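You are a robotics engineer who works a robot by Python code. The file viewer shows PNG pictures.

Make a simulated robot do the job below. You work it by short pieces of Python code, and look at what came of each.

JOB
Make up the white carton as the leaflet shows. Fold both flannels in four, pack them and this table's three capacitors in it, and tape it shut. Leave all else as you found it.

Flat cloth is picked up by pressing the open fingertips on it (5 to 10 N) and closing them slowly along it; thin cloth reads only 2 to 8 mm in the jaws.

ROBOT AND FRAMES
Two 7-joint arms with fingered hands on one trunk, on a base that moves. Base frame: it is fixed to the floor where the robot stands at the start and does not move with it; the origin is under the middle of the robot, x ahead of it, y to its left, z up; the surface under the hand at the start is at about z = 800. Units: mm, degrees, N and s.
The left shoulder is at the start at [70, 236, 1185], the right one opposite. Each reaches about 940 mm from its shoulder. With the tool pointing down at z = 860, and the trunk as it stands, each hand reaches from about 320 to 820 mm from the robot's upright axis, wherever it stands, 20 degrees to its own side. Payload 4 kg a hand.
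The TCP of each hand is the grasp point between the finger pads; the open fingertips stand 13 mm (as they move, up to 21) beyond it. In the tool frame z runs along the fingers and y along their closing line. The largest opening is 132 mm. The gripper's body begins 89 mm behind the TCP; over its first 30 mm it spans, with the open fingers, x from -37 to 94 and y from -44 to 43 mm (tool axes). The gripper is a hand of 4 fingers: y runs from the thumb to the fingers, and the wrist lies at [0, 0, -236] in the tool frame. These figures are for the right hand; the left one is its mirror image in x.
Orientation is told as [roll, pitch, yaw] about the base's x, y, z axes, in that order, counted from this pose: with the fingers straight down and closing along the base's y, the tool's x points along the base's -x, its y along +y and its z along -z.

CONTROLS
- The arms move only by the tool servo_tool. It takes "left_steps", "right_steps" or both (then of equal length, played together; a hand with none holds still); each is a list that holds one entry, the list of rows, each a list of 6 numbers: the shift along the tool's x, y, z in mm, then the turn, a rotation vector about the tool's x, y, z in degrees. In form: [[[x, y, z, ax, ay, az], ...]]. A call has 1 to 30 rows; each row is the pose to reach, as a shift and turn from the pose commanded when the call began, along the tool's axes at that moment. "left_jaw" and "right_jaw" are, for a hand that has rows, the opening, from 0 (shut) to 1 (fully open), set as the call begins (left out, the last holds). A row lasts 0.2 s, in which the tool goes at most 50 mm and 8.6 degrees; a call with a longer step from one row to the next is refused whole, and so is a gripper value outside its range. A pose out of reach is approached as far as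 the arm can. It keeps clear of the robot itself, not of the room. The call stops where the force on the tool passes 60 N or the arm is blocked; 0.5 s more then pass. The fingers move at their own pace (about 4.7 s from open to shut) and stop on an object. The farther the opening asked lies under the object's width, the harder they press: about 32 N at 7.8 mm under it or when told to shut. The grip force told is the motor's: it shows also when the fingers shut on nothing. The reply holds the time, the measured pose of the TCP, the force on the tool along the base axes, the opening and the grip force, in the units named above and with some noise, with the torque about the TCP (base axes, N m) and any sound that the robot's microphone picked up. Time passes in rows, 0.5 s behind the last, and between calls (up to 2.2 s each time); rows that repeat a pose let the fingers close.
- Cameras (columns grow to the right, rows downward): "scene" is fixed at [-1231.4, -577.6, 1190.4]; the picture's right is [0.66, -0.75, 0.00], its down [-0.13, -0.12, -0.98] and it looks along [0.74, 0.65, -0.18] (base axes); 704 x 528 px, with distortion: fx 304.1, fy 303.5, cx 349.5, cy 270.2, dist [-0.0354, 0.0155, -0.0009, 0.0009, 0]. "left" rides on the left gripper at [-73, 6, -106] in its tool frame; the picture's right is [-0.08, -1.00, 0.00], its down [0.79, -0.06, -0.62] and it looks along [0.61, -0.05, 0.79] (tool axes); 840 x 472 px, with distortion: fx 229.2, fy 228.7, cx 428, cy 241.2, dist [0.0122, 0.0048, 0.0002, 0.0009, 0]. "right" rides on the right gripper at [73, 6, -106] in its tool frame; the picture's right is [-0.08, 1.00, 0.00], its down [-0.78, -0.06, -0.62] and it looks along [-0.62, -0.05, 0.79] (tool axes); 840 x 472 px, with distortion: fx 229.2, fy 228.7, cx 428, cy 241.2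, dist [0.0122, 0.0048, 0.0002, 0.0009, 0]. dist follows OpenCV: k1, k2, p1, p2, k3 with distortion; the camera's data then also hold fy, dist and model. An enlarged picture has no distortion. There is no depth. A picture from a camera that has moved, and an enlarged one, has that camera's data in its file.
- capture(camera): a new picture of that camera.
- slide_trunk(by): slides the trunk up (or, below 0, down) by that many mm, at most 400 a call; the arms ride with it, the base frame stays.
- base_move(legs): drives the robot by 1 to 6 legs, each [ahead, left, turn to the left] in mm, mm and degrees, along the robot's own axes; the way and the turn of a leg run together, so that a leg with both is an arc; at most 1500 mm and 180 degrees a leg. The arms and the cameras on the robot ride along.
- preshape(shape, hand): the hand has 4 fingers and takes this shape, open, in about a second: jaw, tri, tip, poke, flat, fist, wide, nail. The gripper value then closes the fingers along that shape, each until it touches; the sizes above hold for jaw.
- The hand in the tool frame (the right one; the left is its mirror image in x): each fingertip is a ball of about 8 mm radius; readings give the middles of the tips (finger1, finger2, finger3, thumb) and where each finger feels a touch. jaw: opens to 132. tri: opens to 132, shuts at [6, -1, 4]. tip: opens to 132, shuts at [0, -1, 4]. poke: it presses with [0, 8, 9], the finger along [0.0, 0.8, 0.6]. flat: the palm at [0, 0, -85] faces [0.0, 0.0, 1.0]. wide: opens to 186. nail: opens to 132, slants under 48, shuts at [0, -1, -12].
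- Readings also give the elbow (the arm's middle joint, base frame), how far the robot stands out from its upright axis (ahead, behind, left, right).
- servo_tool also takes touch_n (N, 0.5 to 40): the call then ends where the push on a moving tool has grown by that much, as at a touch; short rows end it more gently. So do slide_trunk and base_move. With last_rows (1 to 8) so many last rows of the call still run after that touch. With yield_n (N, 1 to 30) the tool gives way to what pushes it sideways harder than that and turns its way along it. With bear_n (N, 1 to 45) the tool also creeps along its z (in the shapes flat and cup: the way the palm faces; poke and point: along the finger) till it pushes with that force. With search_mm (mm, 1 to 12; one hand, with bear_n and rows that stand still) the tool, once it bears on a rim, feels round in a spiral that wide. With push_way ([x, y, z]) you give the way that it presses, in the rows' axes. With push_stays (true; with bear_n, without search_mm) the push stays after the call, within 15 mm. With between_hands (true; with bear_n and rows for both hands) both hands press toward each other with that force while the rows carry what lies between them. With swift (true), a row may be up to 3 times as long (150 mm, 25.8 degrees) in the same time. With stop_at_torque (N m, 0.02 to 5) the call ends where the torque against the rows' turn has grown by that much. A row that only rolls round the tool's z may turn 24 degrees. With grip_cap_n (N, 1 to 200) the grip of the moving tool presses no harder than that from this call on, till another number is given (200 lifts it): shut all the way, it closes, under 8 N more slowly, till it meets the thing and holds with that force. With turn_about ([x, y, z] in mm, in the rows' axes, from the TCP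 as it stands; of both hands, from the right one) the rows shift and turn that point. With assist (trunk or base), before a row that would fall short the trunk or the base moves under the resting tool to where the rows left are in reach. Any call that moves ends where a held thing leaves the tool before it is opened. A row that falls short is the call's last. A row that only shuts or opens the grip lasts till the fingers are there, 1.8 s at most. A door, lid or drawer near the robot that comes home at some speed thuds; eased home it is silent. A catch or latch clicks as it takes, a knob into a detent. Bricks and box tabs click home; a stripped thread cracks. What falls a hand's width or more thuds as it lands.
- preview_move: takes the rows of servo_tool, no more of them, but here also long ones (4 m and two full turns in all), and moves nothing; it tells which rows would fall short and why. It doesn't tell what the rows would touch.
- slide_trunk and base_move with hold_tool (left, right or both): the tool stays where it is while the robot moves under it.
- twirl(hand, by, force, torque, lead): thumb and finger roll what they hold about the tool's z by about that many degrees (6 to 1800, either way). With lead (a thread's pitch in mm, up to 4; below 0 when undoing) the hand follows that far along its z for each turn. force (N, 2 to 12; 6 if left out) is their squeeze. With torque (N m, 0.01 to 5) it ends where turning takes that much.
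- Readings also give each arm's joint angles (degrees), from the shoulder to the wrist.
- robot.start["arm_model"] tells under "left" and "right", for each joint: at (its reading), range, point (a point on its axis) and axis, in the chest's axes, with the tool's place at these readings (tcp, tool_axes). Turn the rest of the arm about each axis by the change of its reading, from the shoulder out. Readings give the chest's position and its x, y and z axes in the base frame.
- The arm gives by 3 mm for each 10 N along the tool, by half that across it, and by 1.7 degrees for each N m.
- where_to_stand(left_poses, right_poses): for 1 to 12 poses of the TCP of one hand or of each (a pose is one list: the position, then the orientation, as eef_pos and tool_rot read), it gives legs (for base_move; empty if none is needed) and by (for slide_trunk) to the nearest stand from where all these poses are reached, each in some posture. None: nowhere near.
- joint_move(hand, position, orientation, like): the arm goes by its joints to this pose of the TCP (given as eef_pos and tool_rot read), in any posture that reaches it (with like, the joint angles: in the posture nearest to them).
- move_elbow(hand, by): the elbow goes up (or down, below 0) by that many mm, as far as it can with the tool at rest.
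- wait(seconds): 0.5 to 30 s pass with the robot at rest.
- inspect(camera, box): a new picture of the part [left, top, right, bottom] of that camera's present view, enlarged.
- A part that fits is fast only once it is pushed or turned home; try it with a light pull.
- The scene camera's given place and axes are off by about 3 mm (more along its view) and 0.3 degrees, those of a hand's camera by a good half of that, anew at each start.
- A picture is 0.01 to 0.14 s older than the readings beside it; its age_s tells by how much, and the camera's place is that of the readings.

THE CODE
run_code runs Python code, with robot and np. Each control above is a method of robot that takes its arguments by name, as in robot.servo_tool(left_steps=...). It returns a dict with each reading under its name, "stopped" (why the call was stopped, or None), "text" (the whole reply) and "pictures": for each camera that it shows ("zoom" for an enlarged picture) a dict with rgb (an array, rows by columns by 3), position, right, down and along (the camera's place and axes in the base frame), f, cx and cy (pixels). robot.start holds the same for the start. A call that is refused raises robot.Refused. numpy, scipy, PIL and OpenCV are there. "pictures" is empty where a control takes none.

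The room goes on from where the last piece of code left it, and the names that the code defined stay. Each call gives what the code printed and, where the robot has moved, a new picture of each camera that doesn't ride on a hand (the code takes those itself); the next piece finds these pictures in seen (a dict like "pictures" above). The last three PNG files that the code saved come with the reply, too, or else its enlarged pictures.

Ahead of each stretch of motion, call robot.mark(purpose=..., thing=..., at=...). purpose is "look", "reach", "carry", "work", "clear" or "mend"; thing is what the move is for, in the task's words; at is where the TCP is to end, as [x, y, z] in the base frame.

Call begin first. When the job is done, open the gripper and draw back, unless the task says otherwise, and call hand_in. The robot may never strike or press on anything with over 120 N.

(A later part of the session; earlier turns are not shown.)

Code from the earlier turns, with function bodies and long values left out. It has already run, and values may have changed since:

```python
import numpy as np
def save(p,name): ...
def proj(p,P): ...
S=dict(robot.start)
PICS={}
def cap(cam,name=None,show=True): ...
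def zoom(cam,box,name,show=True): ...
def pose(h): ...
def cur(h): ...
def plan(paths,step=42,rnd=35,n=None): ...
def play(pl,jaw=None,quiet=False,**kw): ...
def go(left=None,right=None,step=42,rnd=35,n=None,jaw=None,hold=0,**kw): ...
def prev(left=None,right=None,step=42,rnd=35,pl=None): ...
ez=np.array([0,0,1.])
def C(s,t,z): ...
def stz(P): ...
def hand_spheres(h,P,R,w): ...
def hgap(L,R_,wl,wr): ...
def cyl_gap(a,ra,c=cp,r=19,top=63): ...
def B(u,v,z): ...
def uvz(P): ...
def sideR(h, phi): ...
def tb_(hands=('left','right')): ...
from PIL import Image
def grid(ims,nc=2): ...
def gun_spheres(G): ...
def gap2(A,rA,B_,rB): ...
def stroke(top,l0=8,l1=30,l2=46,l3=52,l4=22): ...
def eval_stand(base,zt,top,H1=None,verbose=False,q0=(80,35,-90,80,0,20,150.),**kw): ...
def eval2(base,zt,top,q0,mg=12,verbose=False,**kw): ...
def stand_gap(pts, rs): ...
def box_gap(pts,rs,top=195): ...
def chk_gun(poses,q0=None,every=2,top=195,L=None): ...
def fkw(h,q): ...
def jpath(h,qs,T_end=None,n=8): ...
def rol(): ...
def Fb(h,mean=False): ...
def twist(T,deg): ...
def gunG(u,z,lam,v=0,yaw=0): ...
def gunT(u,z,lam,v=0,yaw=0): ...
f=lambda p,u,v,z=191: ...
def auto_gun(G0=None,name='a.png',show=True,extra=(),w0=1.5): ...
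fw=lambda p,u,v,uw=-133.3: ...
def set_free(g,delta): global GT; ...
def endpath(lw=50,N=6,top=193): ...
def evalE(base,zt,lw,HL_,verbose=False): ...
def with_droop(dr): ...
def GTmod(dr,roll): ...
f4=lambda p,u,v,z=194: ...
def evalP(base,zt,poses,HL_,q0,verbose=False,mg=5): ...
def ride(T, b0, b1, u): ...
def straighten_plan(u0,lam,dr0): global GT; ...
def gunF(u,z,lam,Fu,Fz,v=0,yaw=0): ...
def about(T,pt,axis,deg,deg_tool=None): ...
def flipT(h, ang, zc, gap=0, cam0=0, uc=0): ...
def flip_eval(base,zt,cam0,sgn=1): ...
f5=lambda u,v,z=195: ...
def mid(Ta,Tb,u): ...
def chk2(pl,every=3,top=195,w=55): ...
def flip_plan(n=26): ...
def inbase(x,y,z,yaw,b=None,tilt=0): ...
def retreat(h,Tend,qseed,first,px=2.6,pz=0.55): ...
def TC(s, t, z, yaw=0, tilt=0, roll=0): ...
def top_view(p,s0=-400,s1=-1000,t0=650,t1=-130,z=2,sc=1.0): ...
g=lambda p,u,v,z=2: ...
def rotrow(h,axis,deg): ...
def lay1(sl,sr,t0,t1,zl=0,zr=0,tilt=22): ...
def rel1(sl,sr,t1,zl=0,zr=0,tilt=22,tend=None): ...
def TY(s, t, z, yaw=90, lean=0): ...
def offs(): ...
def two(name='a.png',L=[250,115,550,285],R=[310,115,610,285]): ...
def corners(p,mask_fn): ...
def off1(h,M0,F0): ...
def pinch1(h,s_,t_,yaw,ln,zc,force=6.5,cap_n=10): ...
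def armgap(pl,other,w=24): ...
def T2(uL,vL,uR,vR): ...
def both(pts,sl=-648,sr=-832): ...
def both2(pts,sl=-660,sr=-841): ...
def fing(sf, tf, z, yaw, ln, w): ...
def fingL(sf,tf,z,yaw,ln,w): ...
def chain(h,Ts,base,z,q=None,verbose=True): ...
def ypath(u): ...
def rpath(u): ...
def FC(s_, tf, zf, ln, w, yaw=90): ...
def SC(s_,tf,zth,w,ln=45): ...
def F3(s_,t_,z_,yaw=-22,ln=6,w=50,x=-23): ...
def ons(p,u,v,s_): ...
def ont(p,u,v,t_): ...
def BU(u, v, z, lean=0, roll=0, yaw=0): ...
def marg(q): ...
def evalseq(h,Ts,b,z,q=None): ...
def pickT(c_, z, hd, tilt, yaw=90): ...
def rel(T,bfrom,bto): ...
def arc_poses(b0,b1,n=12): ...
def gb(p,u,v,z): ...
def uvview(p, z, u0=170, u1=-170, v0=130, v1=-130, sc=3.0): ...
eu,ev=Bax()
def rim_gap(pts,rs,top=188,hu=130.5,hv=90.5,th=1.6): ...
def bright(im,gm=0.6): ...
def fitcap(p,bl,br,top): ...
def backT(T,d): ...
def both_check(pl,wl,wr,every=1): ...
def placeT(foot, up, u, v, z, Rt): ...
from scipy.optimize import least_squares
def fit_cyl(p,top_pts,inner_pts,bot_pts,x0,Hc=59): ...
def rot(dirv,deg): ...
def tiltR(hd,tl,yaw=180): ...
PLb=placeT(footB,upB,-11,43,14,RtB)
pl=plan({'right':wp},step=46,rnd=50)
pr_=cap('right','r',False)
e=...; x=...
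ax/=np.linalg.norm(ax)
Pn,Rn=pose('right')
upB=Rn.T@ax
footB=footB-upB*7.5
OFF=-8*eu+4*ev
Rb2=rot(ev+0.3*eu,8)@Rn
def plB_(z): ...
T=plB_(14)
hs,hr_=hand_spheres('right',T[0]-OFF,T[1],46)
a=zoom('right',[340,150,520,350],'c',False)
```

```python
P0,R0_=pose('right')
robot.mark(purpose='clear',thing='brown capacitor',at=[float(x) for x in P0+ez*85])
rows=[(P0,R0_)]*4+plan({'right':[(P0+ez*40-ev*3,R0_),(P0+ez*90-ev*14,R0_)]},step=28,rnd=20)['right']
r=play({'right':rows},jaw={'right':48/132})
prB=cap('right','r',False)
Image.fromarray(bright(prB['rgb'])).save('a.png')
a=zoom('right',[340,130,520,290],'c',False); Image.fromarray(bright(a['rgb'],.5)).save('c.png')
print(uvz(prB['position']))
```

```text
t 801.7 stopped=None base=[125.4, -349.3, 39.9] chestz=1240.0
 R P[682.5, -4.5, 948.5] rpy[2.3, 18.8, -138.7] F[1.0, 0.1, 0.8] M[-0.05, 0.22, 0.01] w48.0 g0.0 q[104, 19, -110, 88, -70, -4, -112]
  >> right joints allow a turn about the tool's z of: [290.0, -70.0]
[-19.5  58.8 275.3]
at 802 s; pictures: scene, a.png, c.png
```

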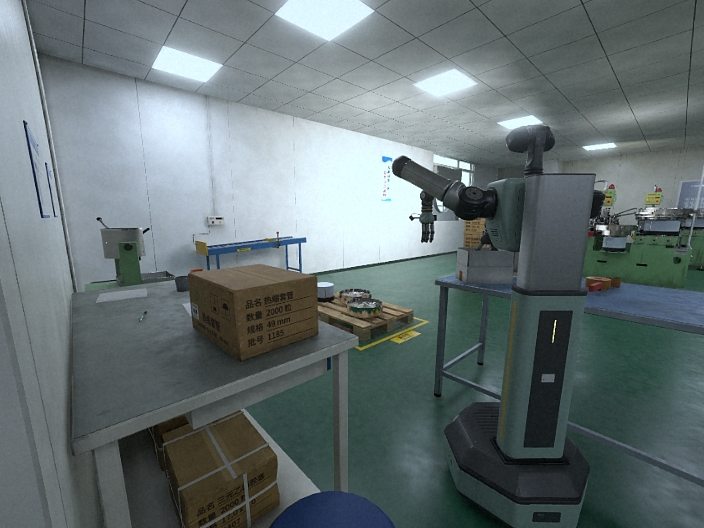

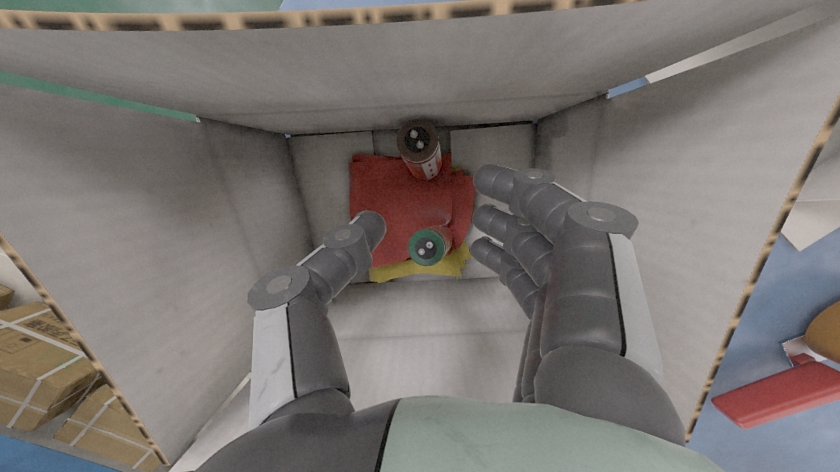

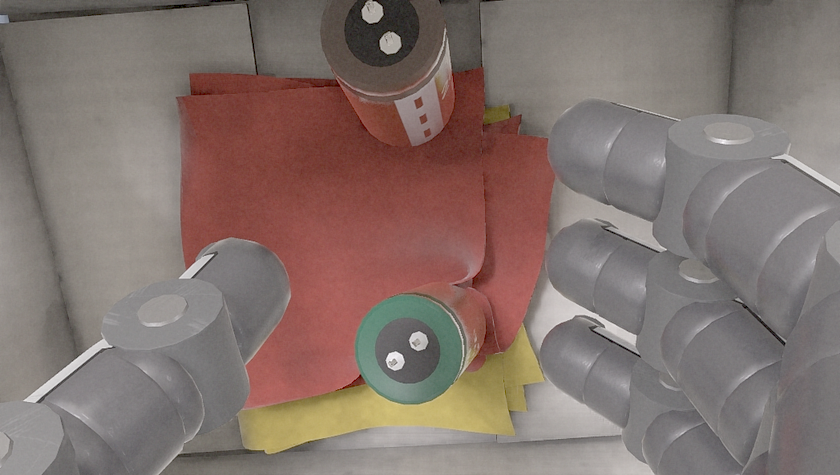

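```python
print('brown top',gb(prB,418,140,70)-[-8,4,0],'green top',gb(prB,427,247,71)-[-8,4,0])
Image.fromarray(bright(uvview(prB,17,140,-140,100,-100,3))).save('b.png')
ck=C(-120,67,0)
Gk=pickT(ck,47,47,0,85); prek=backT(Gk,85)
P0,R0_=cur('right')
wp=[(P0+ez*85-eu*8-ev*12,mid((P0,R0_),prek,0.10)),(B(-150,-110,250),mid((P0,R0_),prek,0.5)),(prek[0]+ez*50+eu*20+ev*20,mid((P0,R0_),prek,0.85)),prek]
pl=plan({'right':wp},step=46,rnd=50)
both_check(pl,20,56,every=1)
r_=prev(pl=pl)
```

```text
brown top [-7.2 71.7 70. ] green top [ -7.7 -22.1  71. ]
0 r [-21  23 165] e0 st163 rim35 low146 gap 297
1 r [-24  18 197] e0 st170 rim44 low178 gap 301
2 r [-39   2 230] e0 st185 rim58 low211 gap 315
3 r [-61 -21 239] e0 st193 rim45 low219 gap 333
4 r [-85 -45 242] e0 st199 rim35 low222 gap 354
5 r [-109  -69  245] e0 st205 rim39 low225 gap 375
6 r [-133  -94  247] e0 st206 rim53 low228 gap 399
7 r [-156 -122  243] e0 st208 rim44 low224 gap 420
8 r [-178 -155  230] e0 st212 rim49 low212 gap 443
9 r [-200 -189  215] e0 st219 rim78 low197 gap 467
10 r [-222 -224  200] e0 st229 rim114 low183 gap 494
11 r [-242 -254  183] e0 st237 rim148 low167 gap 520
12 r [-256 -273  160] e0 st243 rim171 low146 gap 541
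13 r [-264 -281  141] e0 st239 rim185 low127 gap 555
14 r [-268 -285  132] e0 st236 rim192 low118 gap 561
{'left': [137, 47, -131, 110, -76, 27, -35], 'right': [130, 76, -134, 138, -80, 2, -25]}
every row is in reach
right fingertips at the last pose, as now bent (base frame): [[595.0, -432.0, 925.0], [582.0, -413.0, 924.0], [569.0, -394.0, 925.0], [637.0, -375.0, 926.0]]
at 802 s; pictures: scene, b.png
```

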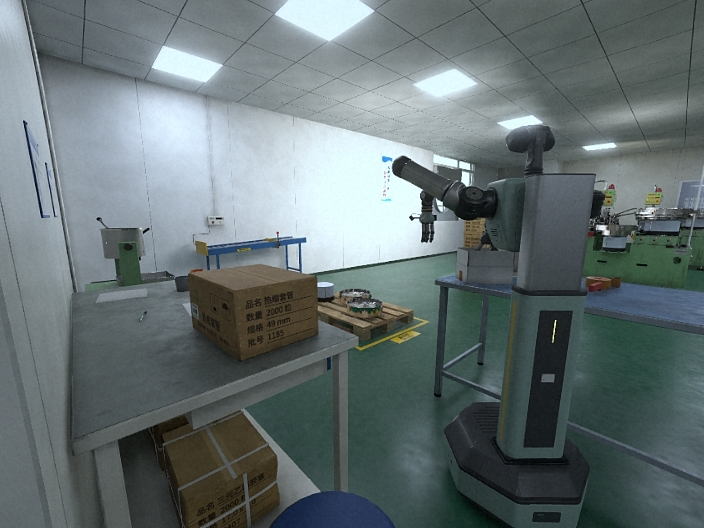

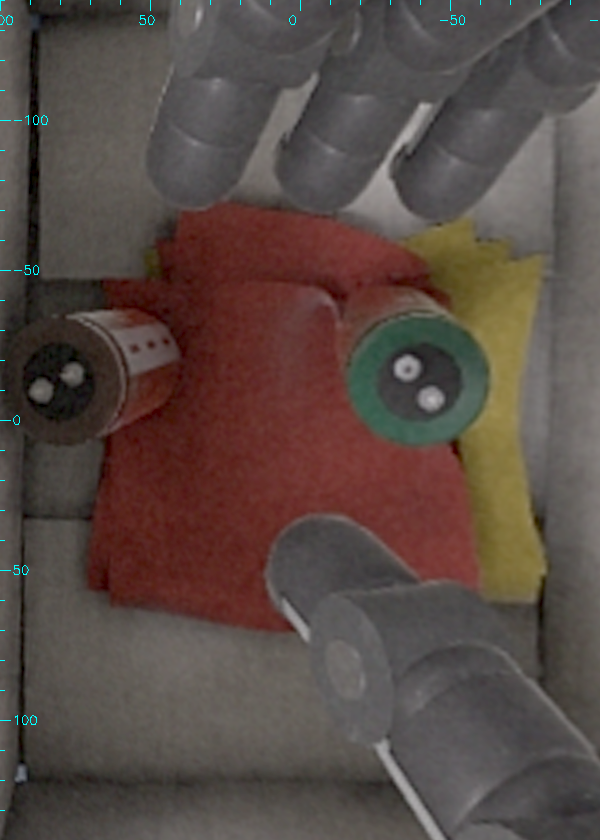

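```python
robot.mark(purpose='reach',thing='black capacitor',at=[float(x) for x in Gk[0]])
r=play(pl,jaw={'right':58/132})
pr_=cap('right','r',False); save(pr_,'a.png')
```

```text
t 805.7 stopped=None base=[125.4, -349.3, 39.9] chestz=1239.9
 R P[609.5, -395.0, 930.4] rpy[0.3, -0.2, 124.7] F[1.0, 0.0, 0.8] M[0.01, 0.18, -0.01] w57.6 g0.1 q[131, 76, -135, 139, -80, 3, -25]
  >> right joints allow a turn about the tool's z of: [190.0, -140.0]
at 806 s; pictures: scene, a.png
```

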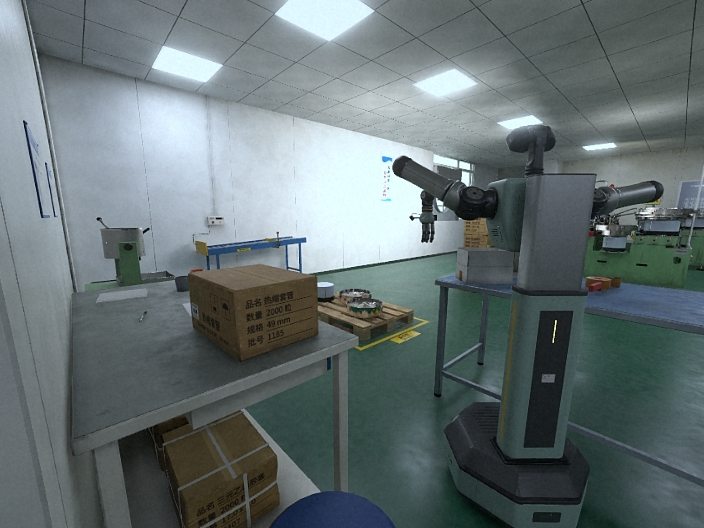

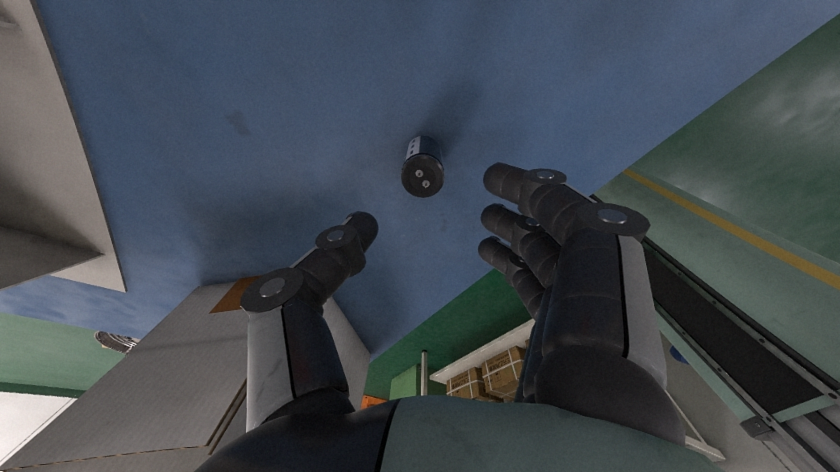

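```python
a=zoom('right',[378,128,468,206],'a',False); Image.fromarray(bright(a['rgb'],.6)).save('a.png')
```

```text
at 806 s; pictures: a.png
```

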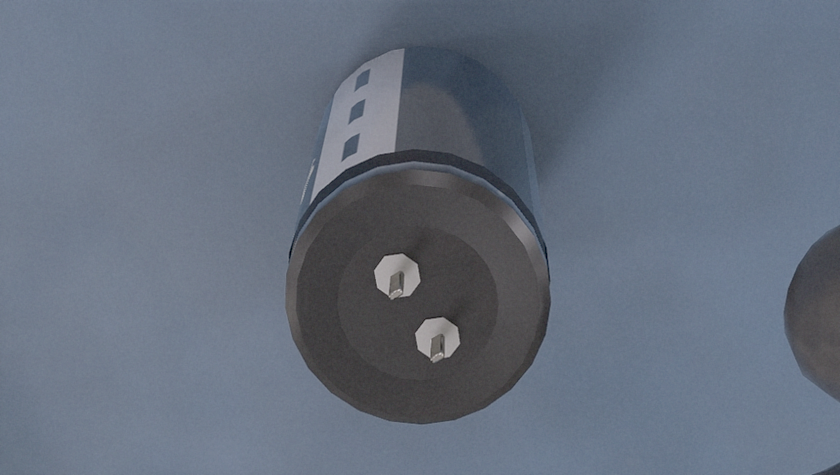

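```python
for z_ in (52,56,60): print(z_,g(a,418,304,z_),np.linalg.norm(g(a,286,298,z_)-g(a,550,310,z_)).round(1))
o_=stz(a['position']); pb=g(a,425,46,0); pt=g(a,418,304,57); dirv=(pt-o_)[:2]; dirv/=np.linalg.norm(dirv); print('bottom centre',pb[:2]+17.3*dirv)
c_=g(a,418,304,57); ck=C(c_[0],c_[1],0)
Gk=pickT(ck,46,47,0,85)
pl=plan({'right':[backT(Gk,45),Gk]},step=26,rnd=20)
r=play(pl)
pr_=cap('right','r',False); save(pr_,'a.png')
```

```text
52 [-114.4   66.9   52. ] 36.9
56 [-115.8   67.9   56. ] 36.1
60 [-117.2   68.9   60. ] 35.4
bottom centre [-117.7   69.2]
t 807.1 stopped=None base=[125.4, -349.3, 39.9] chestz=1239.9
 R P[610.7, -390.8, 843.8] rpy[0.3, 0.0, 124.8] F[1.0, -0.3, 0.7] M[0.05, 0.16, -0.01] w57.6 g0.1 q[106, 74, -127, 132, -71, -11, -30]
  >> right joints allow a turn about the tool's z of: [200.0, -140.0]
at 807 s; pictures: scene, a.png
```

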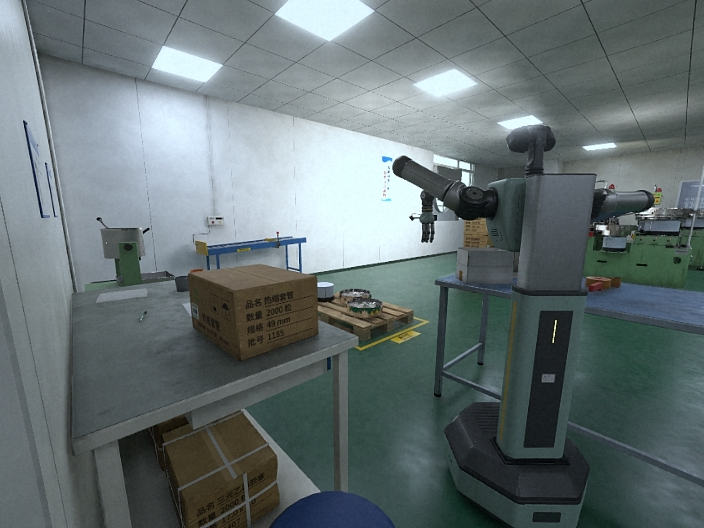

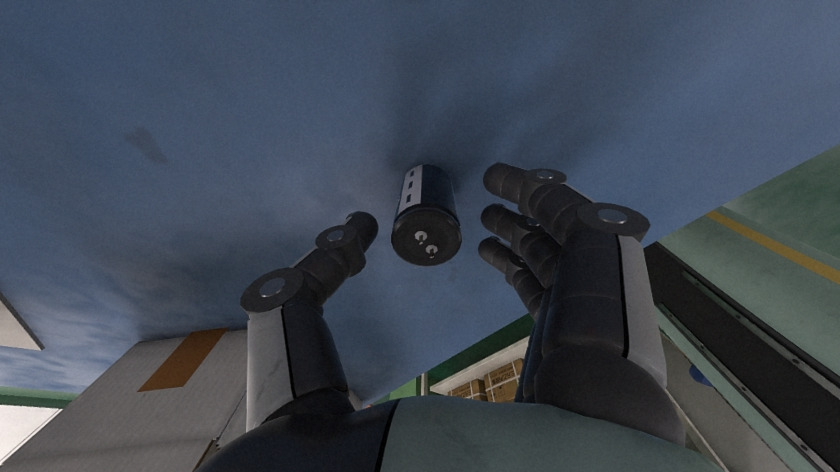

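```python
r=play({'right':[Gk]*2},jaw={'right':0},grip_cap_n=10)
PK,RK=pose('right'); footK=np.array([0,-1,45.3])
OFF=-6*eu+1*ev
RtK=BU(0,0,0,0,2)[1]; PLk=(B(13,14,16)+OFF-RtK@footK,RtK); print(uvz(PLk[0]),rim_gap(*hand_spheres('right',PLk[0]-OFF,RtK,46)))
wp=[(PK+ez*70,mid((PK,RK),PLk,0.05)),(B(-215,-215,215),mid((PK,RK),PLk,0.35)),(B(-120,-95,266),mid((PK,RK),PLk,0.7)),(PLk[0]+ez*200,RtK),(PLk[0]+ez*120,RtK),(PLk[0]+ez*72,RtK)]
pl=plan({'right':wp},step=46,rnd=50)
both_check(pl,20,35,every=1)
r_=prev(pl=pl)
```

```text
t 810.3 stopped=None base=[125.4, -349.3, 39.9] chestz=1239.9
 R P[610.5, -390.8, 843.8] rpy[0.3, -0.1, 124.8] F[0.8, -0.1, 0.7] M[0.02, 0.14, -0.01] w20.8 g7.5 q[106, 74, -128, 132, -71, -11, -30]
  >> left_mean force: [0.34, 0.3, -0.21] | right_mean force: [0.87, -0.17, 0.68] | right_touch: [[17.3, 3.6, 5.5], [-0.1, 17.1, 4.9], [-16.9, 4.1, 3.9], [0.5, -17.3, 3.3]] | right joints allow a turn about the tool's z of: [200.0, -140.0]
[ 8.  16.6 61.3] [60, 85, 7, 12]
0 r [-266 -281   61] e0 st233 rim187 low48 gap 563
1 r [-265 -279   93] e0 st235 rim184 low80 gap 558
2 r [-256 -267  133] e0 st230 rim172 low120 gap 543
3 r [-241 -248  165] e0 st227 rim158 low151 gap 520
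4 r [-225 -228  193] e0 st228 rim145 low180 gap 500
5 r [-207 -205  216] e0 st229 rim120 low202 gap 479
6 r [-184 -176  231] e0 st222 rim88 low218 gap 458
7 r [-160 -146  244] e0 st216 rim64 low231 gap 432
8 r [-136 -116  256] e0 st212 rim57 low243 gap 404
9 r [-107  -85  264] e0 st211 rim62 low250 gap 378
10 r [-75 -56 264] e0 st212 rim64 low250 gap 354
11 r [-43 -28 263] e0 st214 rim70 low249 gap 329
12 r [-11   0 257] e0 st216 rim83 low243 gap 305
13 r [  7  16 224] e0 st213 rim50 low209 gap 299
14 r [  8  17 181] e0 st205 rim39 low166 gap 303
15 r [  8  17 148] e0 st198 rim38 low134 gap 301
16 r [  8  17 133] e0 st196 rim37 low119 gap 301
{'left': [137, 47, -131, 110, -76, 27, -36], 'right': [103, 3, -121, 58, -72, 29, 55]}
every row is in reach
right fingertips at the last pose, as now bent (base frame): [[637.0, 0.0, 927.0], [643.0, 28.0, 927.0], [671.0, 31.0, 927.0], [675.0, -8.0, 928.0]]
at 810 s; pictures: scene
```

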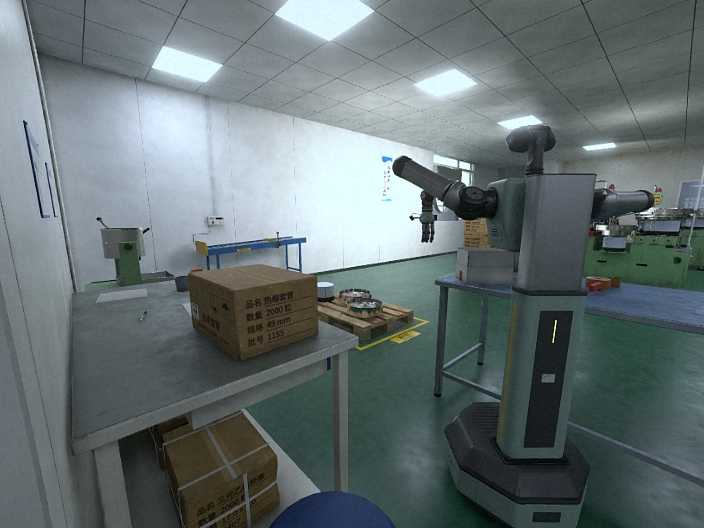

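```python
robot.mark(purpose='carry',thing='black capacitor',at=[float(x) for x in PLk[0]])
r=play(pl)
pr_=cap('right','r',False)
Image.fromarray(bright(pr_['rgb'])).save('a.png')
Image.fromarray(np.hstack([bright(uvview(pr_,12,140,-140,100,-100,2.6)),bright(uvview(pr_,71,140,-140,100,-100,2.6))])).save('b.png')
```

```text
t 814.3 stopped=None base=[125.4, -349.3, 39.9] chestz=1240.2
 R P[658.0, 12.2, 932.1] rpy[0.1, 2.1, 40.6] F[0.6, -0.3, -0.3] M[0.04, 0.12, -0.01] w20.0 g10.4 q[106, 4, -124, 62, -69, 31, 58]
  >> right_touch: [[17.0, 3.8, 5.2], [-0.6, 16.7, 5.8], [-16.4, 4.2, 3.7], [-0.2, -16.4, 2.9]] | right joints allow a turn about the tool's z of: [120.0, -250.0]
at 814 s; pictures: scene, a.png, b.png
```

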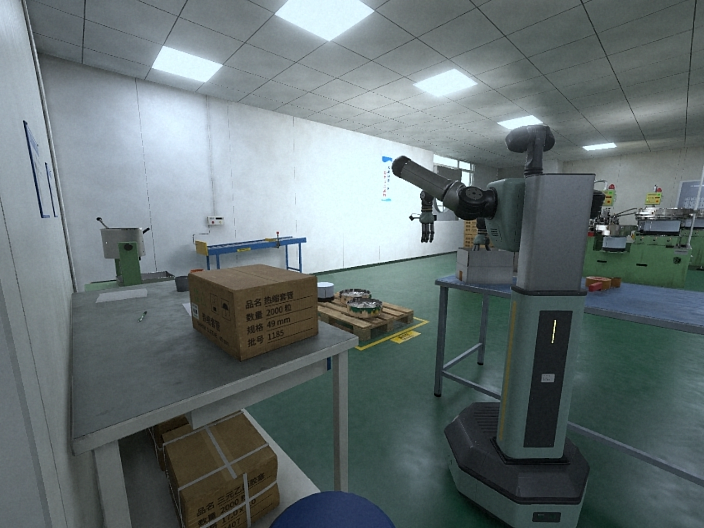

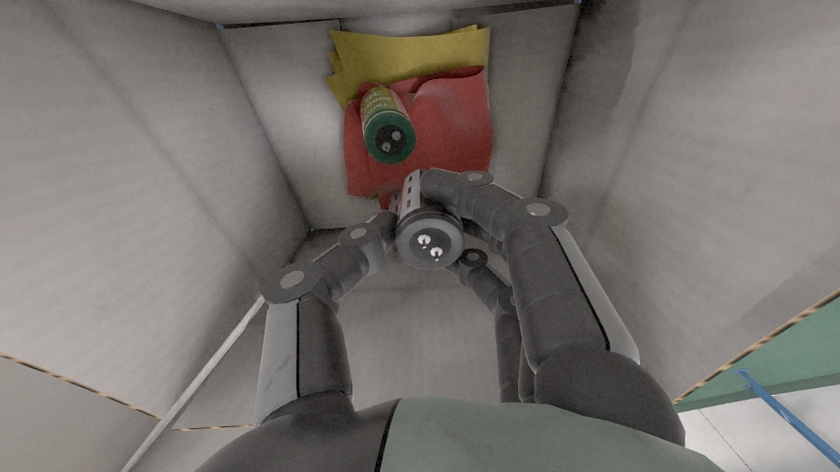

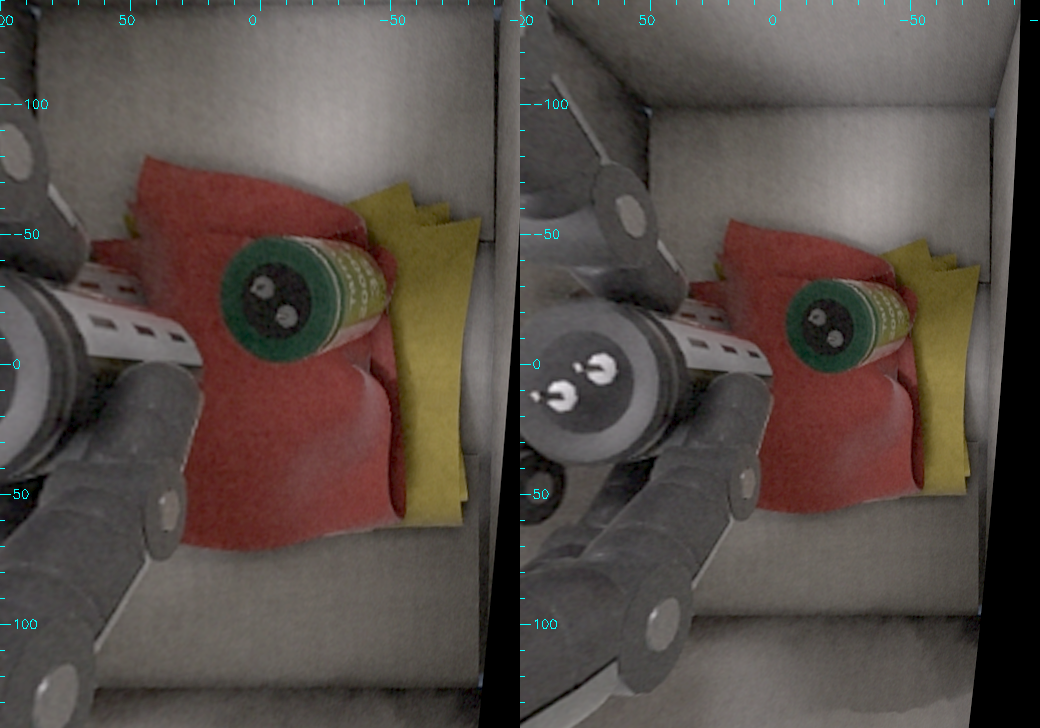

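```python
def plK_(z): return (PLk[0]+ez*(z-16),RtK)
r=go(right=[plK_(23)],step=24,quiet=True)
r=play({'right':[plK_(z_) for z_ in(20.5,18,15.5,13,11,9)]},touch_n=2.0)
print(uvz(pose('right')[0]))
a=zoom('right',[320,110,540,290],'c',False); Image.fromarray(bright(a['rgb'],.5)).save('c.png')
```

```text
t 817.4 stopped=stopped in row 6 (right hand): the force on the tool changed by as much as was asked; the commanded pose now lies on the row's line, as far along as the tool got base=[125.4, -349.3, 39.9] chestz=1240.2
 R P[657.5, 12.3, 854.8] rpy[0.1, 2.1, 40.6] F[1.0, 0.1, 1.0] M[0.02, 0.14, -0.01] w20.4 g9.5 q[97, 2, -125, 57, -64, 26, 58]
  >> right_touch: [[16.7, 4.0, 4.6], [0.5, 17.3, 5.3], [-17.4, 3.9, 3.6], [-0.3, -17.5, 3.5]] | right joints allow a turn about the tool's z of: [130.0, -240.0] | stopped in row 6 (right hand): the force on the tool changed by as much as was asked; the commanded pose now lies on the row's line, as far along as the tool got
[ 9.8 16.5 56.3]
at 818 s; pictures: scene, c.png
```

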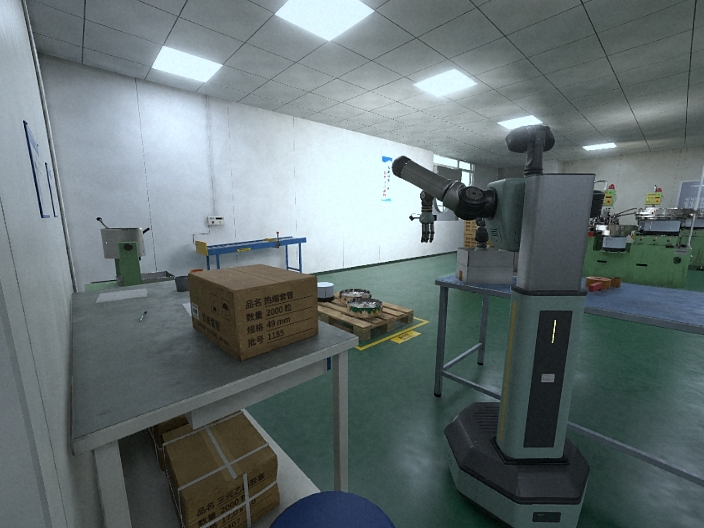

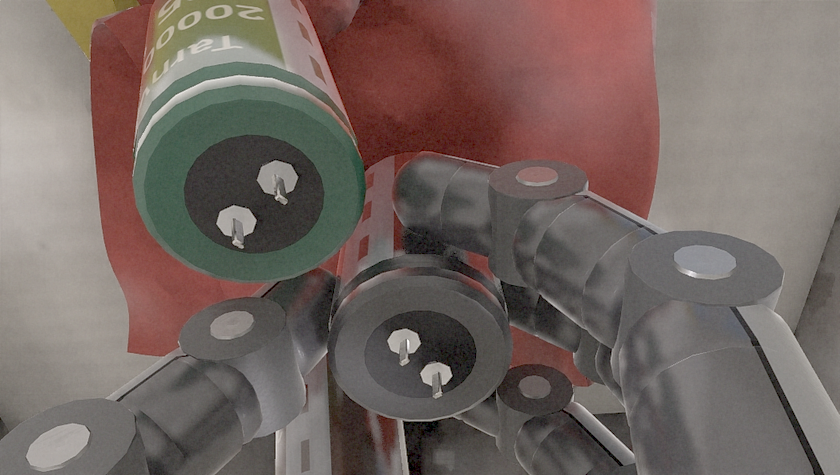

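```python
P0,R0_=pose('right')
robot.mark(purpose='clear',thing='black capacitor',at=[float(x) for x in P0+ez*110])
rows=[(P0,R0_)]*4+plan({'right':[(P0+ez*45,R0_),(P0+ez*115-eu*10,R0_)]},step=30,rnd=20)['right']
r=play({'right':rows},jaw={'right':47/132})
prB=cap('right','r',False)
Image.fromarray(bright(prB['rgb'])).save('a.png')
Image.fromarray(np.hstack([bright(uvview(prB,12,140,-140,100,-100,2.6)),bright(uvview(prB,71,140,-140,100,-100,2.6))])).save('b.png')
```

```text
t 820.8 stopped=None base=[125.4, -349.3, 39.9] chestz=1240.2
 R P[664.7, 5.8, 969.8] rpy[0.2, 2.1, 40.6] F[0.6, -0.2, 0.3] M[0.02, 0.11, -0.01] w47.2 g0.1 q[108, 5, -121, 62, -73, 32, 55]
  >> right joints allow a turn about the tool's z of: [120.0, -240.0]
at 821 s; pictures: scene, a.png, b.png
```

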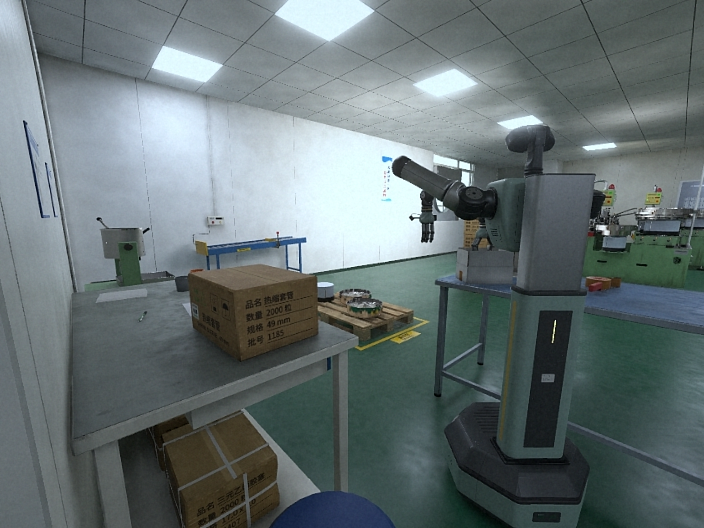

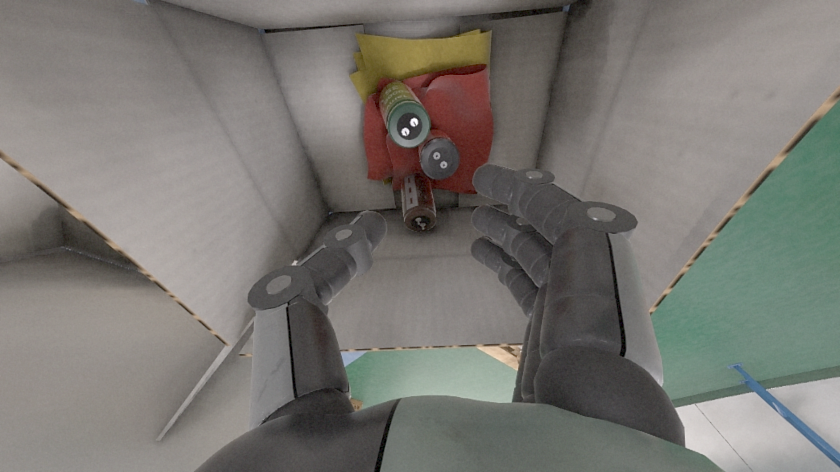

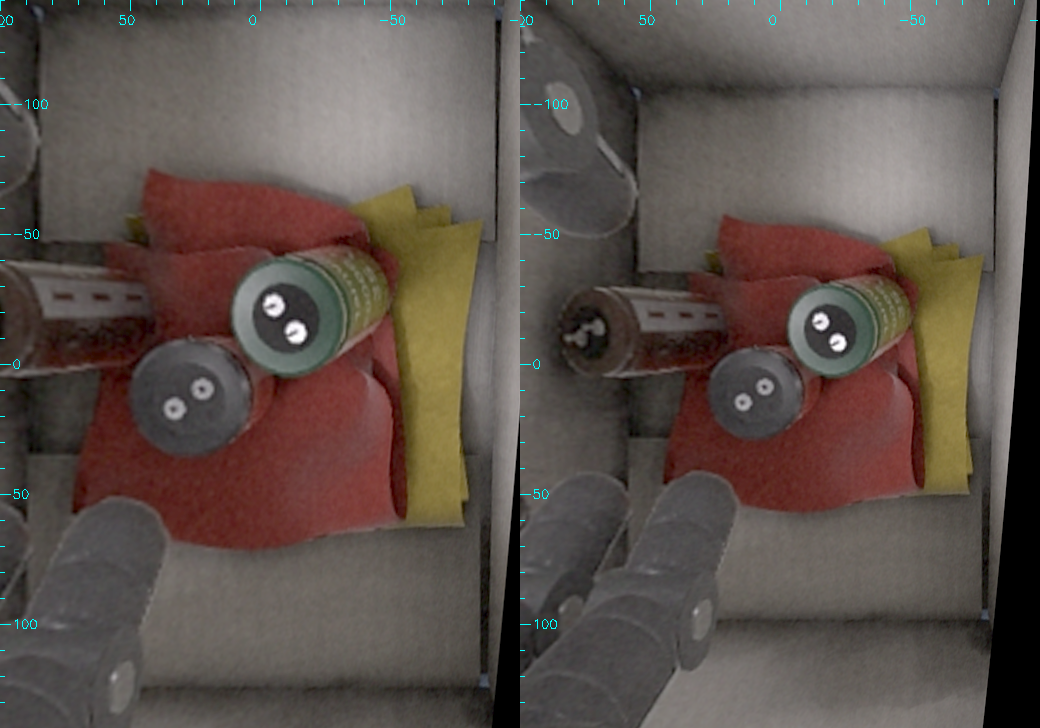

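```python
OFFH={'left':np.zeros(3),'right':-6.5*eu+1*ev+3*ez}
def sflap(h,phi,phih,r,gap=0,v=0,zh=94.,uh=131.):
    a_=np.radians(phi); sg=1 if h=='left' else -1
    d=-sg*eu*np.sin(a_)+ez*np.cos(a_); n=sg*eu*np.cos(a_)+ez*np.sin(a_); R=sideR(h,phih)
    ph=np.radians(phih); dh=-sg*eu*np.sin(ph)+ez*np.cos(ph)
    # r: place on the flap of the middle fingertip; the lowest tip touches
    k=23*abs(dh@n)
    return B(sg*uh,v,zh)+d*r+n*(2+gap+8.5+k)-R[:,2]*5.3+OFFH[h],R
def sgap(h,T,phi,w=10,zh=94.,uh=131.):
    c,rr=hand_spheres(h,T[0]-OFFH[h],T[1],w); q=np.array([uvz(x) for x in c]); sg=1 if h=='left' else -1
    a_=np.radians(phi); o=np.array([sg*uh,zh]); d=np.array([-sg*np.sin(a_),np.cos(a_)]); Q=q[:,[0,2]]
    k=np.clip((Q-o)@d,0,90); e=np.linalg.norm(Q-o-k[:,None]*d,axis=1)-rr-1.5; i=e.argmin()
    wall=(np.hypot(Q[:,0]-sg*uh,np.maximum(Q[:,1]-zh,0))-rr-1.5).min()
    capg=min(cyl_gap(c,rr,B(u_,v_,0),18,74) for u_,v_ in((-7,-21),(17.5,9),(-5,70)))
    return round(e[i],1),round(k[i]),round(wall),round(capg),min(rim_gap(c,rr,hu=2000)[2:])
sched=[(0,52,58,14),(0,52,58,0),(30,60,56,0),(60,70,56,0),(85,80,58,0),(110,80,60,0),(135,81,57,0),(150,82,52,0),(157,82,50,0)]
for phi,phih,r_,gp in sched:
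    L_=sflap('left',phi,phih,r_,gp); R_=sflap('right',phi,phih,r_,gp)
    print(phi,uvz(L_[0]).round(),sgap('left',L_,phi),sgap('right',R_,phi),'hands',round(hgap(L_,(R_[0]-OFFH['right'],R_[1]),10,10)))
bN=np.array(S['robot x, y, heading'])
for h in('left','right'): print(chain(h,[sflap(h,*s_) for s_ in sched[::2]],bN,1240))
```

```text
0 [177.  -0. 156.] (np.float64(14.7), 72, 62, 144, 37) (np.float64(14.7), 72, 62, 152, 37) hands 294
0 [163.  -0. 156.] (np.float64(0.7), 72, 54, 134, 37) (np.float64(0.7), 72, 54, 141, 37) hands 266
30 [125.  -0. 158.] (np.float64(0.8), 76, 40, 106, 38) (np.float64(0.8), 76, 40, 111, 38) hands 188
60 [ 92.  -0. 140.] (np.float64(0.8), 79, 28, 70, 37) (np.float64(0.8), 79, 28, 73, 37) hands 119
85 [ 75.  -0. 117.] (np.float64(0.8), 35, 27, 39, 37) (np.float64(0.8), 35, 27, 41, 37) hands 63
110 [68. -0. 99.] (np.float64(0.8), 40, 28, 21, 37) (np.float64(0.8), 40, 28, 23, 37) hands 49
135 [71. -0. 80.] (np.float64(0.7), 43, 22, 11, 37) (np.float64(0.7), 43, 22, 15, 37) hands 51
150 [78. -0. 70.] (np.float64(0.6), 43, 14, 17, 37) (np.float64(0.6), 43, 14, 21, 37) hands 61
157 [82. -0. 66.] (np.float64(0.6), 44, 10, 20, 37) (np.float64(0.6), 44, 10, 24, 37) hands 69
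[(0, 246, 484, [101, 38, -115, 83, -40, 35, -31]), (0, 224, 503, [103, 28, -115, 82, -45, 30, -25]), (0, 175, 512, [104, 5, -122, 69, -55, 28, -20]), (0, 173, 490, [101, 3, -124, 66, -54, 26, -20]), (0, 175, 483, [100, 3, -125, 66, -53, 25, -21])]
[(0, 254, 523, [112, 43, -141, 76, -26, 53, -37]), (0, 239, 546, [115, 36, -140, 81, -31, 45, -31]), (0, 199, 561, [115, 19, -141, 82, -40, 33, -23]), (0, 199, 539, [111, 17, -142, 80, -38, 31, -23]), (0, 200, 532, [109, 17, -143, 79, -38, 30, -23])]
at 821 s; pictures: none, as the robot has not moved
```

```python
SL=sflap('left',*sched[0]); SR=sflap('right',*sched[0])
P0,R0_=cur('right')
Rp=[(P0+ez*55-eu*8,mid((P0,R0_),SR,0.15)),(B(-110,5,245),mid((P0,R0_),SR,0.5)),(B(-200,2,215),mid((P0,R0_),SR,0.85)),(SR[0]-eu*10+ez*10,SR[1]),SR]
plR=plan({'right':Rp},step=46,rnd=40); n=len(plR['right'])
plL=plan({'left':[(SL[0]+eu*40+ez*25,SL[1]),SL]},n=n,rnd=40)
pl={'left':plL['left'],'right':plR['right']}
both_check(pl,12,30,every=1)
r_=prev(pl=pl)
```

```text
0 l [ 381 -124  258] e0 st590 rim232 low244 | r [ -2  17 181] e0 st198 rim40 low168 gap 313
1 l [ 370 -116  253] e0 st580 rim218 low238 | r [ -5  17 202] e0 st200 rim45 low189 gap 308
2 l [ 354 -104  246] e0 st565 rim200 low229 | r [-15  16 223] e0 st194 rim57 low208 gap 302
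3 l [339 -92 238] e0 st548 rim182 low221 | r [-34  14 231] e0 st180 rim67 low216 gap 306
4 l [324 -81 231] e0 st528 rim165 low212 | r [-56  11 235] e0 st165 rim57 low220 gap 313
5 l [308 -69 224] e0 st508 rim149 low204 | r [-79   9 239] e0 st150 rim45 low223 gap 321
6 l [293 -57 217] e0 st488 rim133 low195 | r [-101    6  243] e0 st135 rim40 low226 gap 326
7 l [277 -46 209] e0 st469 rim117 low187 | r [-122    5  241] e0 st121 rim36 low223 gap 332
8 l [262 -34 202] e0 st449 rim101 low179 | r [-142    4  234] e0 st107 rim29 low216 gap 336
9 l [246 -22 195] e0 st430 rim85 low170 | r [-161    3  228] e0 st93 rim33 low207 gap 341
10 l [230 -12 187] e0 st411 rim68 low161 | r [-181    3  221] e0 st80 rim39 low199 gap 346
11 l [213  -5 178] e0 st392 rim51 low152 | r [-195    2  210] e0 st55 rim40 low187 gap 345
12 l [196   0 168] e0 st375 rim34 low142 | r [-196    1  190] e0 st40 rim34 low165 gap 331
13 l [183   0 160] e0 st364 rim21 low133 | r [-192    1  171] e0 st34 rim29 low144 gap 315
14 l [177   0 156] e0 st358 rim15 low130 | r [-183    1  159] e0 st37 rim22 low133 gap 301
{'left': [102, 37, -117, 83, -39, 35, -30], 'right': [110, 45, -134, 75, -35, 52, -43]}
every row is in reach
left fingertips at the last pose, as now bent (base frame): [[514.0, 128.0, 937.0], [525.0, 114.0, 951.0], [537.0, 100.0, 965.0], [554.0, 139.0, 952.0]]
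right fingertips at the last pose, as now bent (base frame): [[758.0, -178.0, 939.0], [745.0, -165.0, 953.0], [734.0, -151.0, 967.0], [796.0, -123.0, 954.0]]
at 821 s; pictures: scene
```

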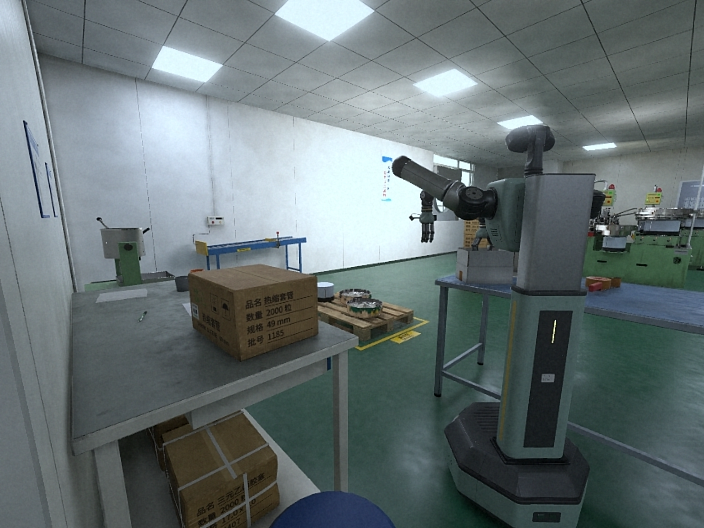

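```python
robot.mark(purpose='reach',thing="carton's short flaps",at=[float(x) for x in SL[0]])
r=play(pl,jaw={'left':14/132,'right':14/132})
pl_=cap('left','l',False); pr_=cap('right','r',False)
Image.fromarray(grid([bright(pl_['rgb'],.8),bright(pr_['rgb'],.8)])).save('a.png')
print(uvz(pl_['position']),uvz(pr_['position']))
```

```text
t 824.9 stopped=None base=[125.4, -349.3, 39.9] chestz=1240.4
 L P[537.1, 128.1, 955.1] rpy[-0.3, 38.0, 130.3] F[0.4, 0.2, -0.4] M[-0.06, 0.02, -0.02] w14.0 g0.0 q[100, 38, -114, 84, -41, 34, -32]
 R P[772.5, -146.0, 956.4] rpy[0.1, -37.9, 130.3] F[0.3, -0.1, 0.3] M[-0.02, 0.01, 0.01] w14.0 g0.2 q[106, 47, -125, 75, -45, 49, -49]
  >> left joints allow a turn about the tool's z of: [160.0, -220.0] | right joints allow a turn about the tool's z of: [240.0, -140.0]
[299.4  -6.  195.7] [-307.7   -5.7  198. ]
at 825 s; pictures: scene, a.png
```

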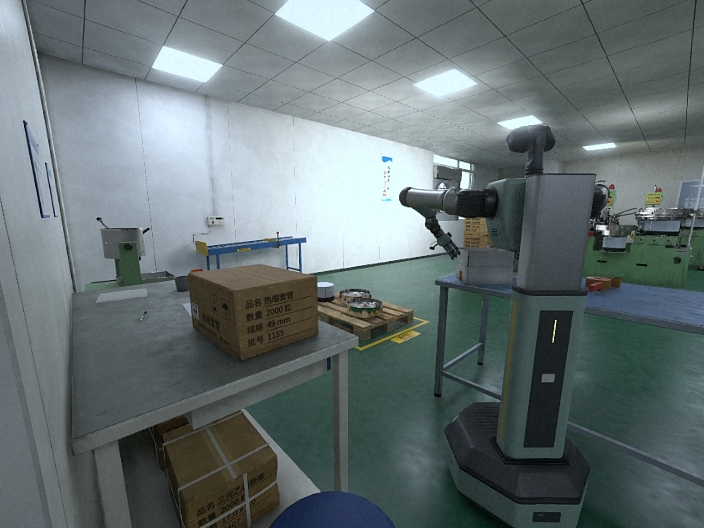

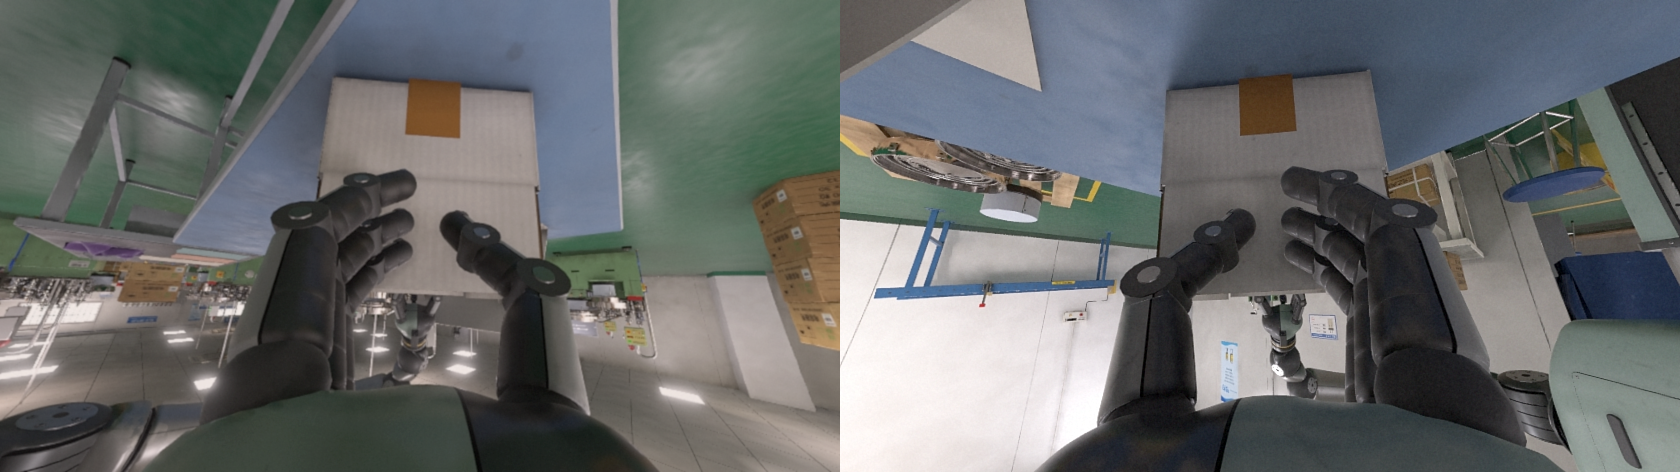

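```python
def wallfit(p,pts,sg):
    # pts: two bottom corners and two hinge-level corners; unknown: u of wall, v of centre, z offset
    def res(x):
        W=[B(x[0],x[1]+s_*92,x[2]+z_) for z_ in(1.5,94) for s_ in(sg,-sg)]
        return (proj(p,np.array(W))-np.array(pts)).ravel()
    s_=least_squares(res,[sg*132,0,0]); return s_.x.round(1),s_.fun.round(1)
print(wallfit(pl_,[(532,92),(333,77),(538,187),(321,172)],1))
print(wallfit(pr_,[(531,70),(327,91),(546,171),(322,187)],-1))
print([gb(pl_,*q,0) for q in((532,92),(333,77))],[gb(pr_,*q,0) for q in((531,70),(327,91))])
```

```text
(array([126.7,   2.6,   4. ]), array([ 0.6,  3.8,  1.2,  0.9,  1. , -1.8, -2.6, -2.5]))
(array([-140.5,   -2.8,    8.4]), array([-0.5,  3.3, -0.7,  2.8,  2.5, -3.7, -1.6, -1.7]))
[array([125.6,  94.9,   0. ]), array([122.5, -92.6,   0. ])] [array([-134.9,  -98.7,    0. ]), array([-134.5,   92.1,    0. ])]
at 825 s; pictures: none, as the robot has not moved
```

```python
OFFH={'left':-5*eu+1*ev+2*ez,'right':-6.5*eu-1*ev+3.5*ez}
ph=[s_[0] for s_ in sched[1:]]
def sp(h,phi): return sflap(h,phi,np.interp(phi,ph,[s_[1] for s_ in sched[1:]]),np.interp(phi,ph,[s_[2] for s_ in sched[1:]]))
phis=[0,8,19,32,46,60,74,88,101,113,124,134,142,148,151]
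pl={h:[sflap(h,0,52,58,8)]+[sp(h,p_) for p_ in phis] for h in('left','right')}
robot.mark(purpose='work',thing="carton's short flaps",at=[float(x) for x in pl['left'][-1][0]])
r=play(pl)
print(Fb('left'),Fb('right'))
pl_=cap('left','l',False); pr_=cap('right','r',False)
Image.fromarray(grid([bright(pl_['rgb'],.7),bright(pr_['rgb'],.7)])).save('a.png')
```

```text
t 826.6 stopped=stopped in row 7 (left hand): the force on the tool passed its limit at 85 N (the readings are from after the stop); the commanded pose is now the measured one base=[125.5, -349.3, 39.9] chestz=1240.7
 L P[556.9, 118.6, 957.6] rpy[0.3, 29.3, 133.5] F[-10.6, 16.6, 5.8] M[-0.21, -0.13, -0.08] w13.6 g0.1 q[103, 31, -114, 82, -48, 29, -27]
 R P[760.4, -134.0, 956.1] rpy[0.4, -28.7, 127.4] F[14.8, -15.1, 4.6] M[0.17, 0.23, 0.1] w12.8 g0.0 q[109, 44, -124, 80, -51, 39, -43]
  >> left_touch: [-, -, [27.9, 10.3, 12.9], -] | right_touch: [-, -, [-28.0, 7.9, 12.1], -] | left joints allow a turn about the tool's z of: [160.0, -210.0] | right joints allow a turn about the tool's z of: [230.0, -140.0] | stops so far: 1, the hardest at 85 N | stopped in row 7 (left hand): the force on the tool passed its limit at 85 N (the readings are from after the stop); the commanded pose is now the measured one
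(array([19.5,  2.7,  5.8]), array([ 0. , -0.2, -0.1])) (array([-21.1,   1.4,   4.6]), array([0.1, 0.3, 0.1]))
at 827 s; hardest force stop 85 N; pictures: scene, a.png
```

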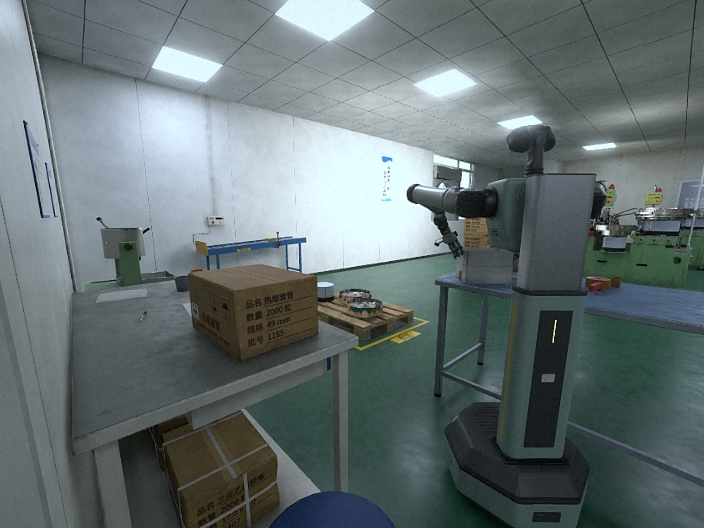

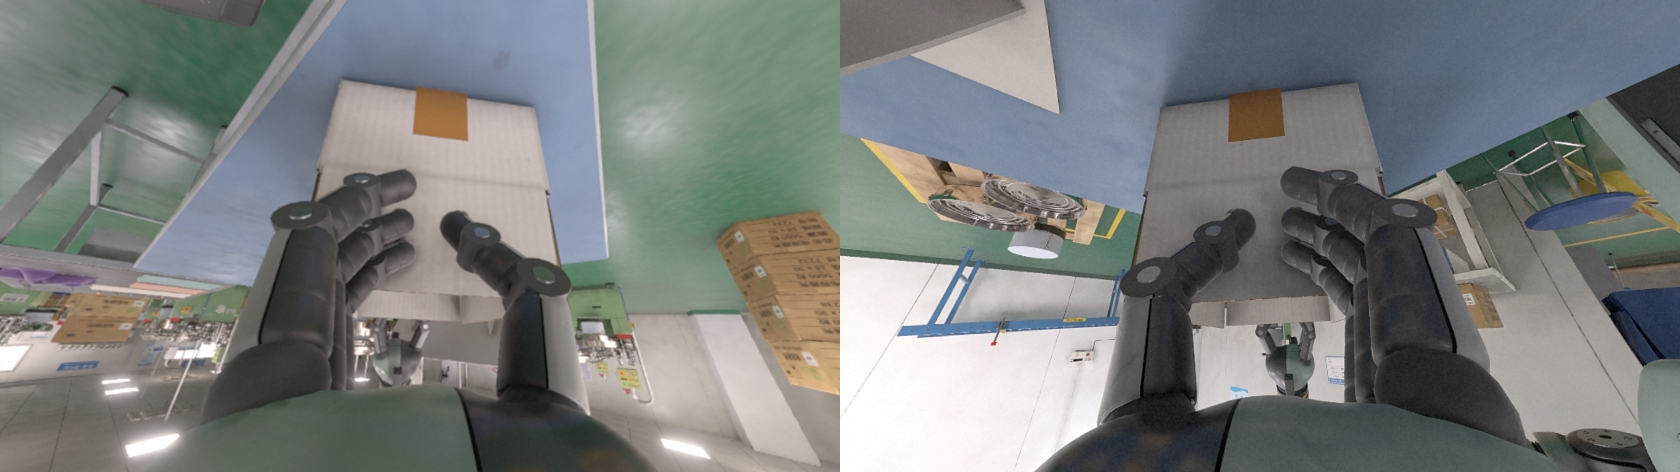

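```python
PICS['blkL']=pl_; PICS['blkR']=pr_
a=zoom('left',[290,150,590,345],'a',False); b=zoom('right',[270,150,570,345],'b',False)
Image.fromarray(grid([bright(a['rgb'],.8),bright(b['rgb'],.8)])).save('a.png')
z=zoom('scene',[440,235,520,290],'c',True)
tb_()
```

```text
left [156.    9.1 159.1] [[173.1, -6.7, 143.0], [152.4, -5.8, 154.7], [133.8, -1.3, 166.6], [154.7, 26.3, 155.8]]
  right [-168.2   -0.2  157.6] [[-185.2, -16.5, 142.5], [-165.0, -14.4, 153.3], [-145.4, -9.4, 165.9], [-166.9, 17.0, 153.7]]
at 827 s; pictures: a.png, c.png
```

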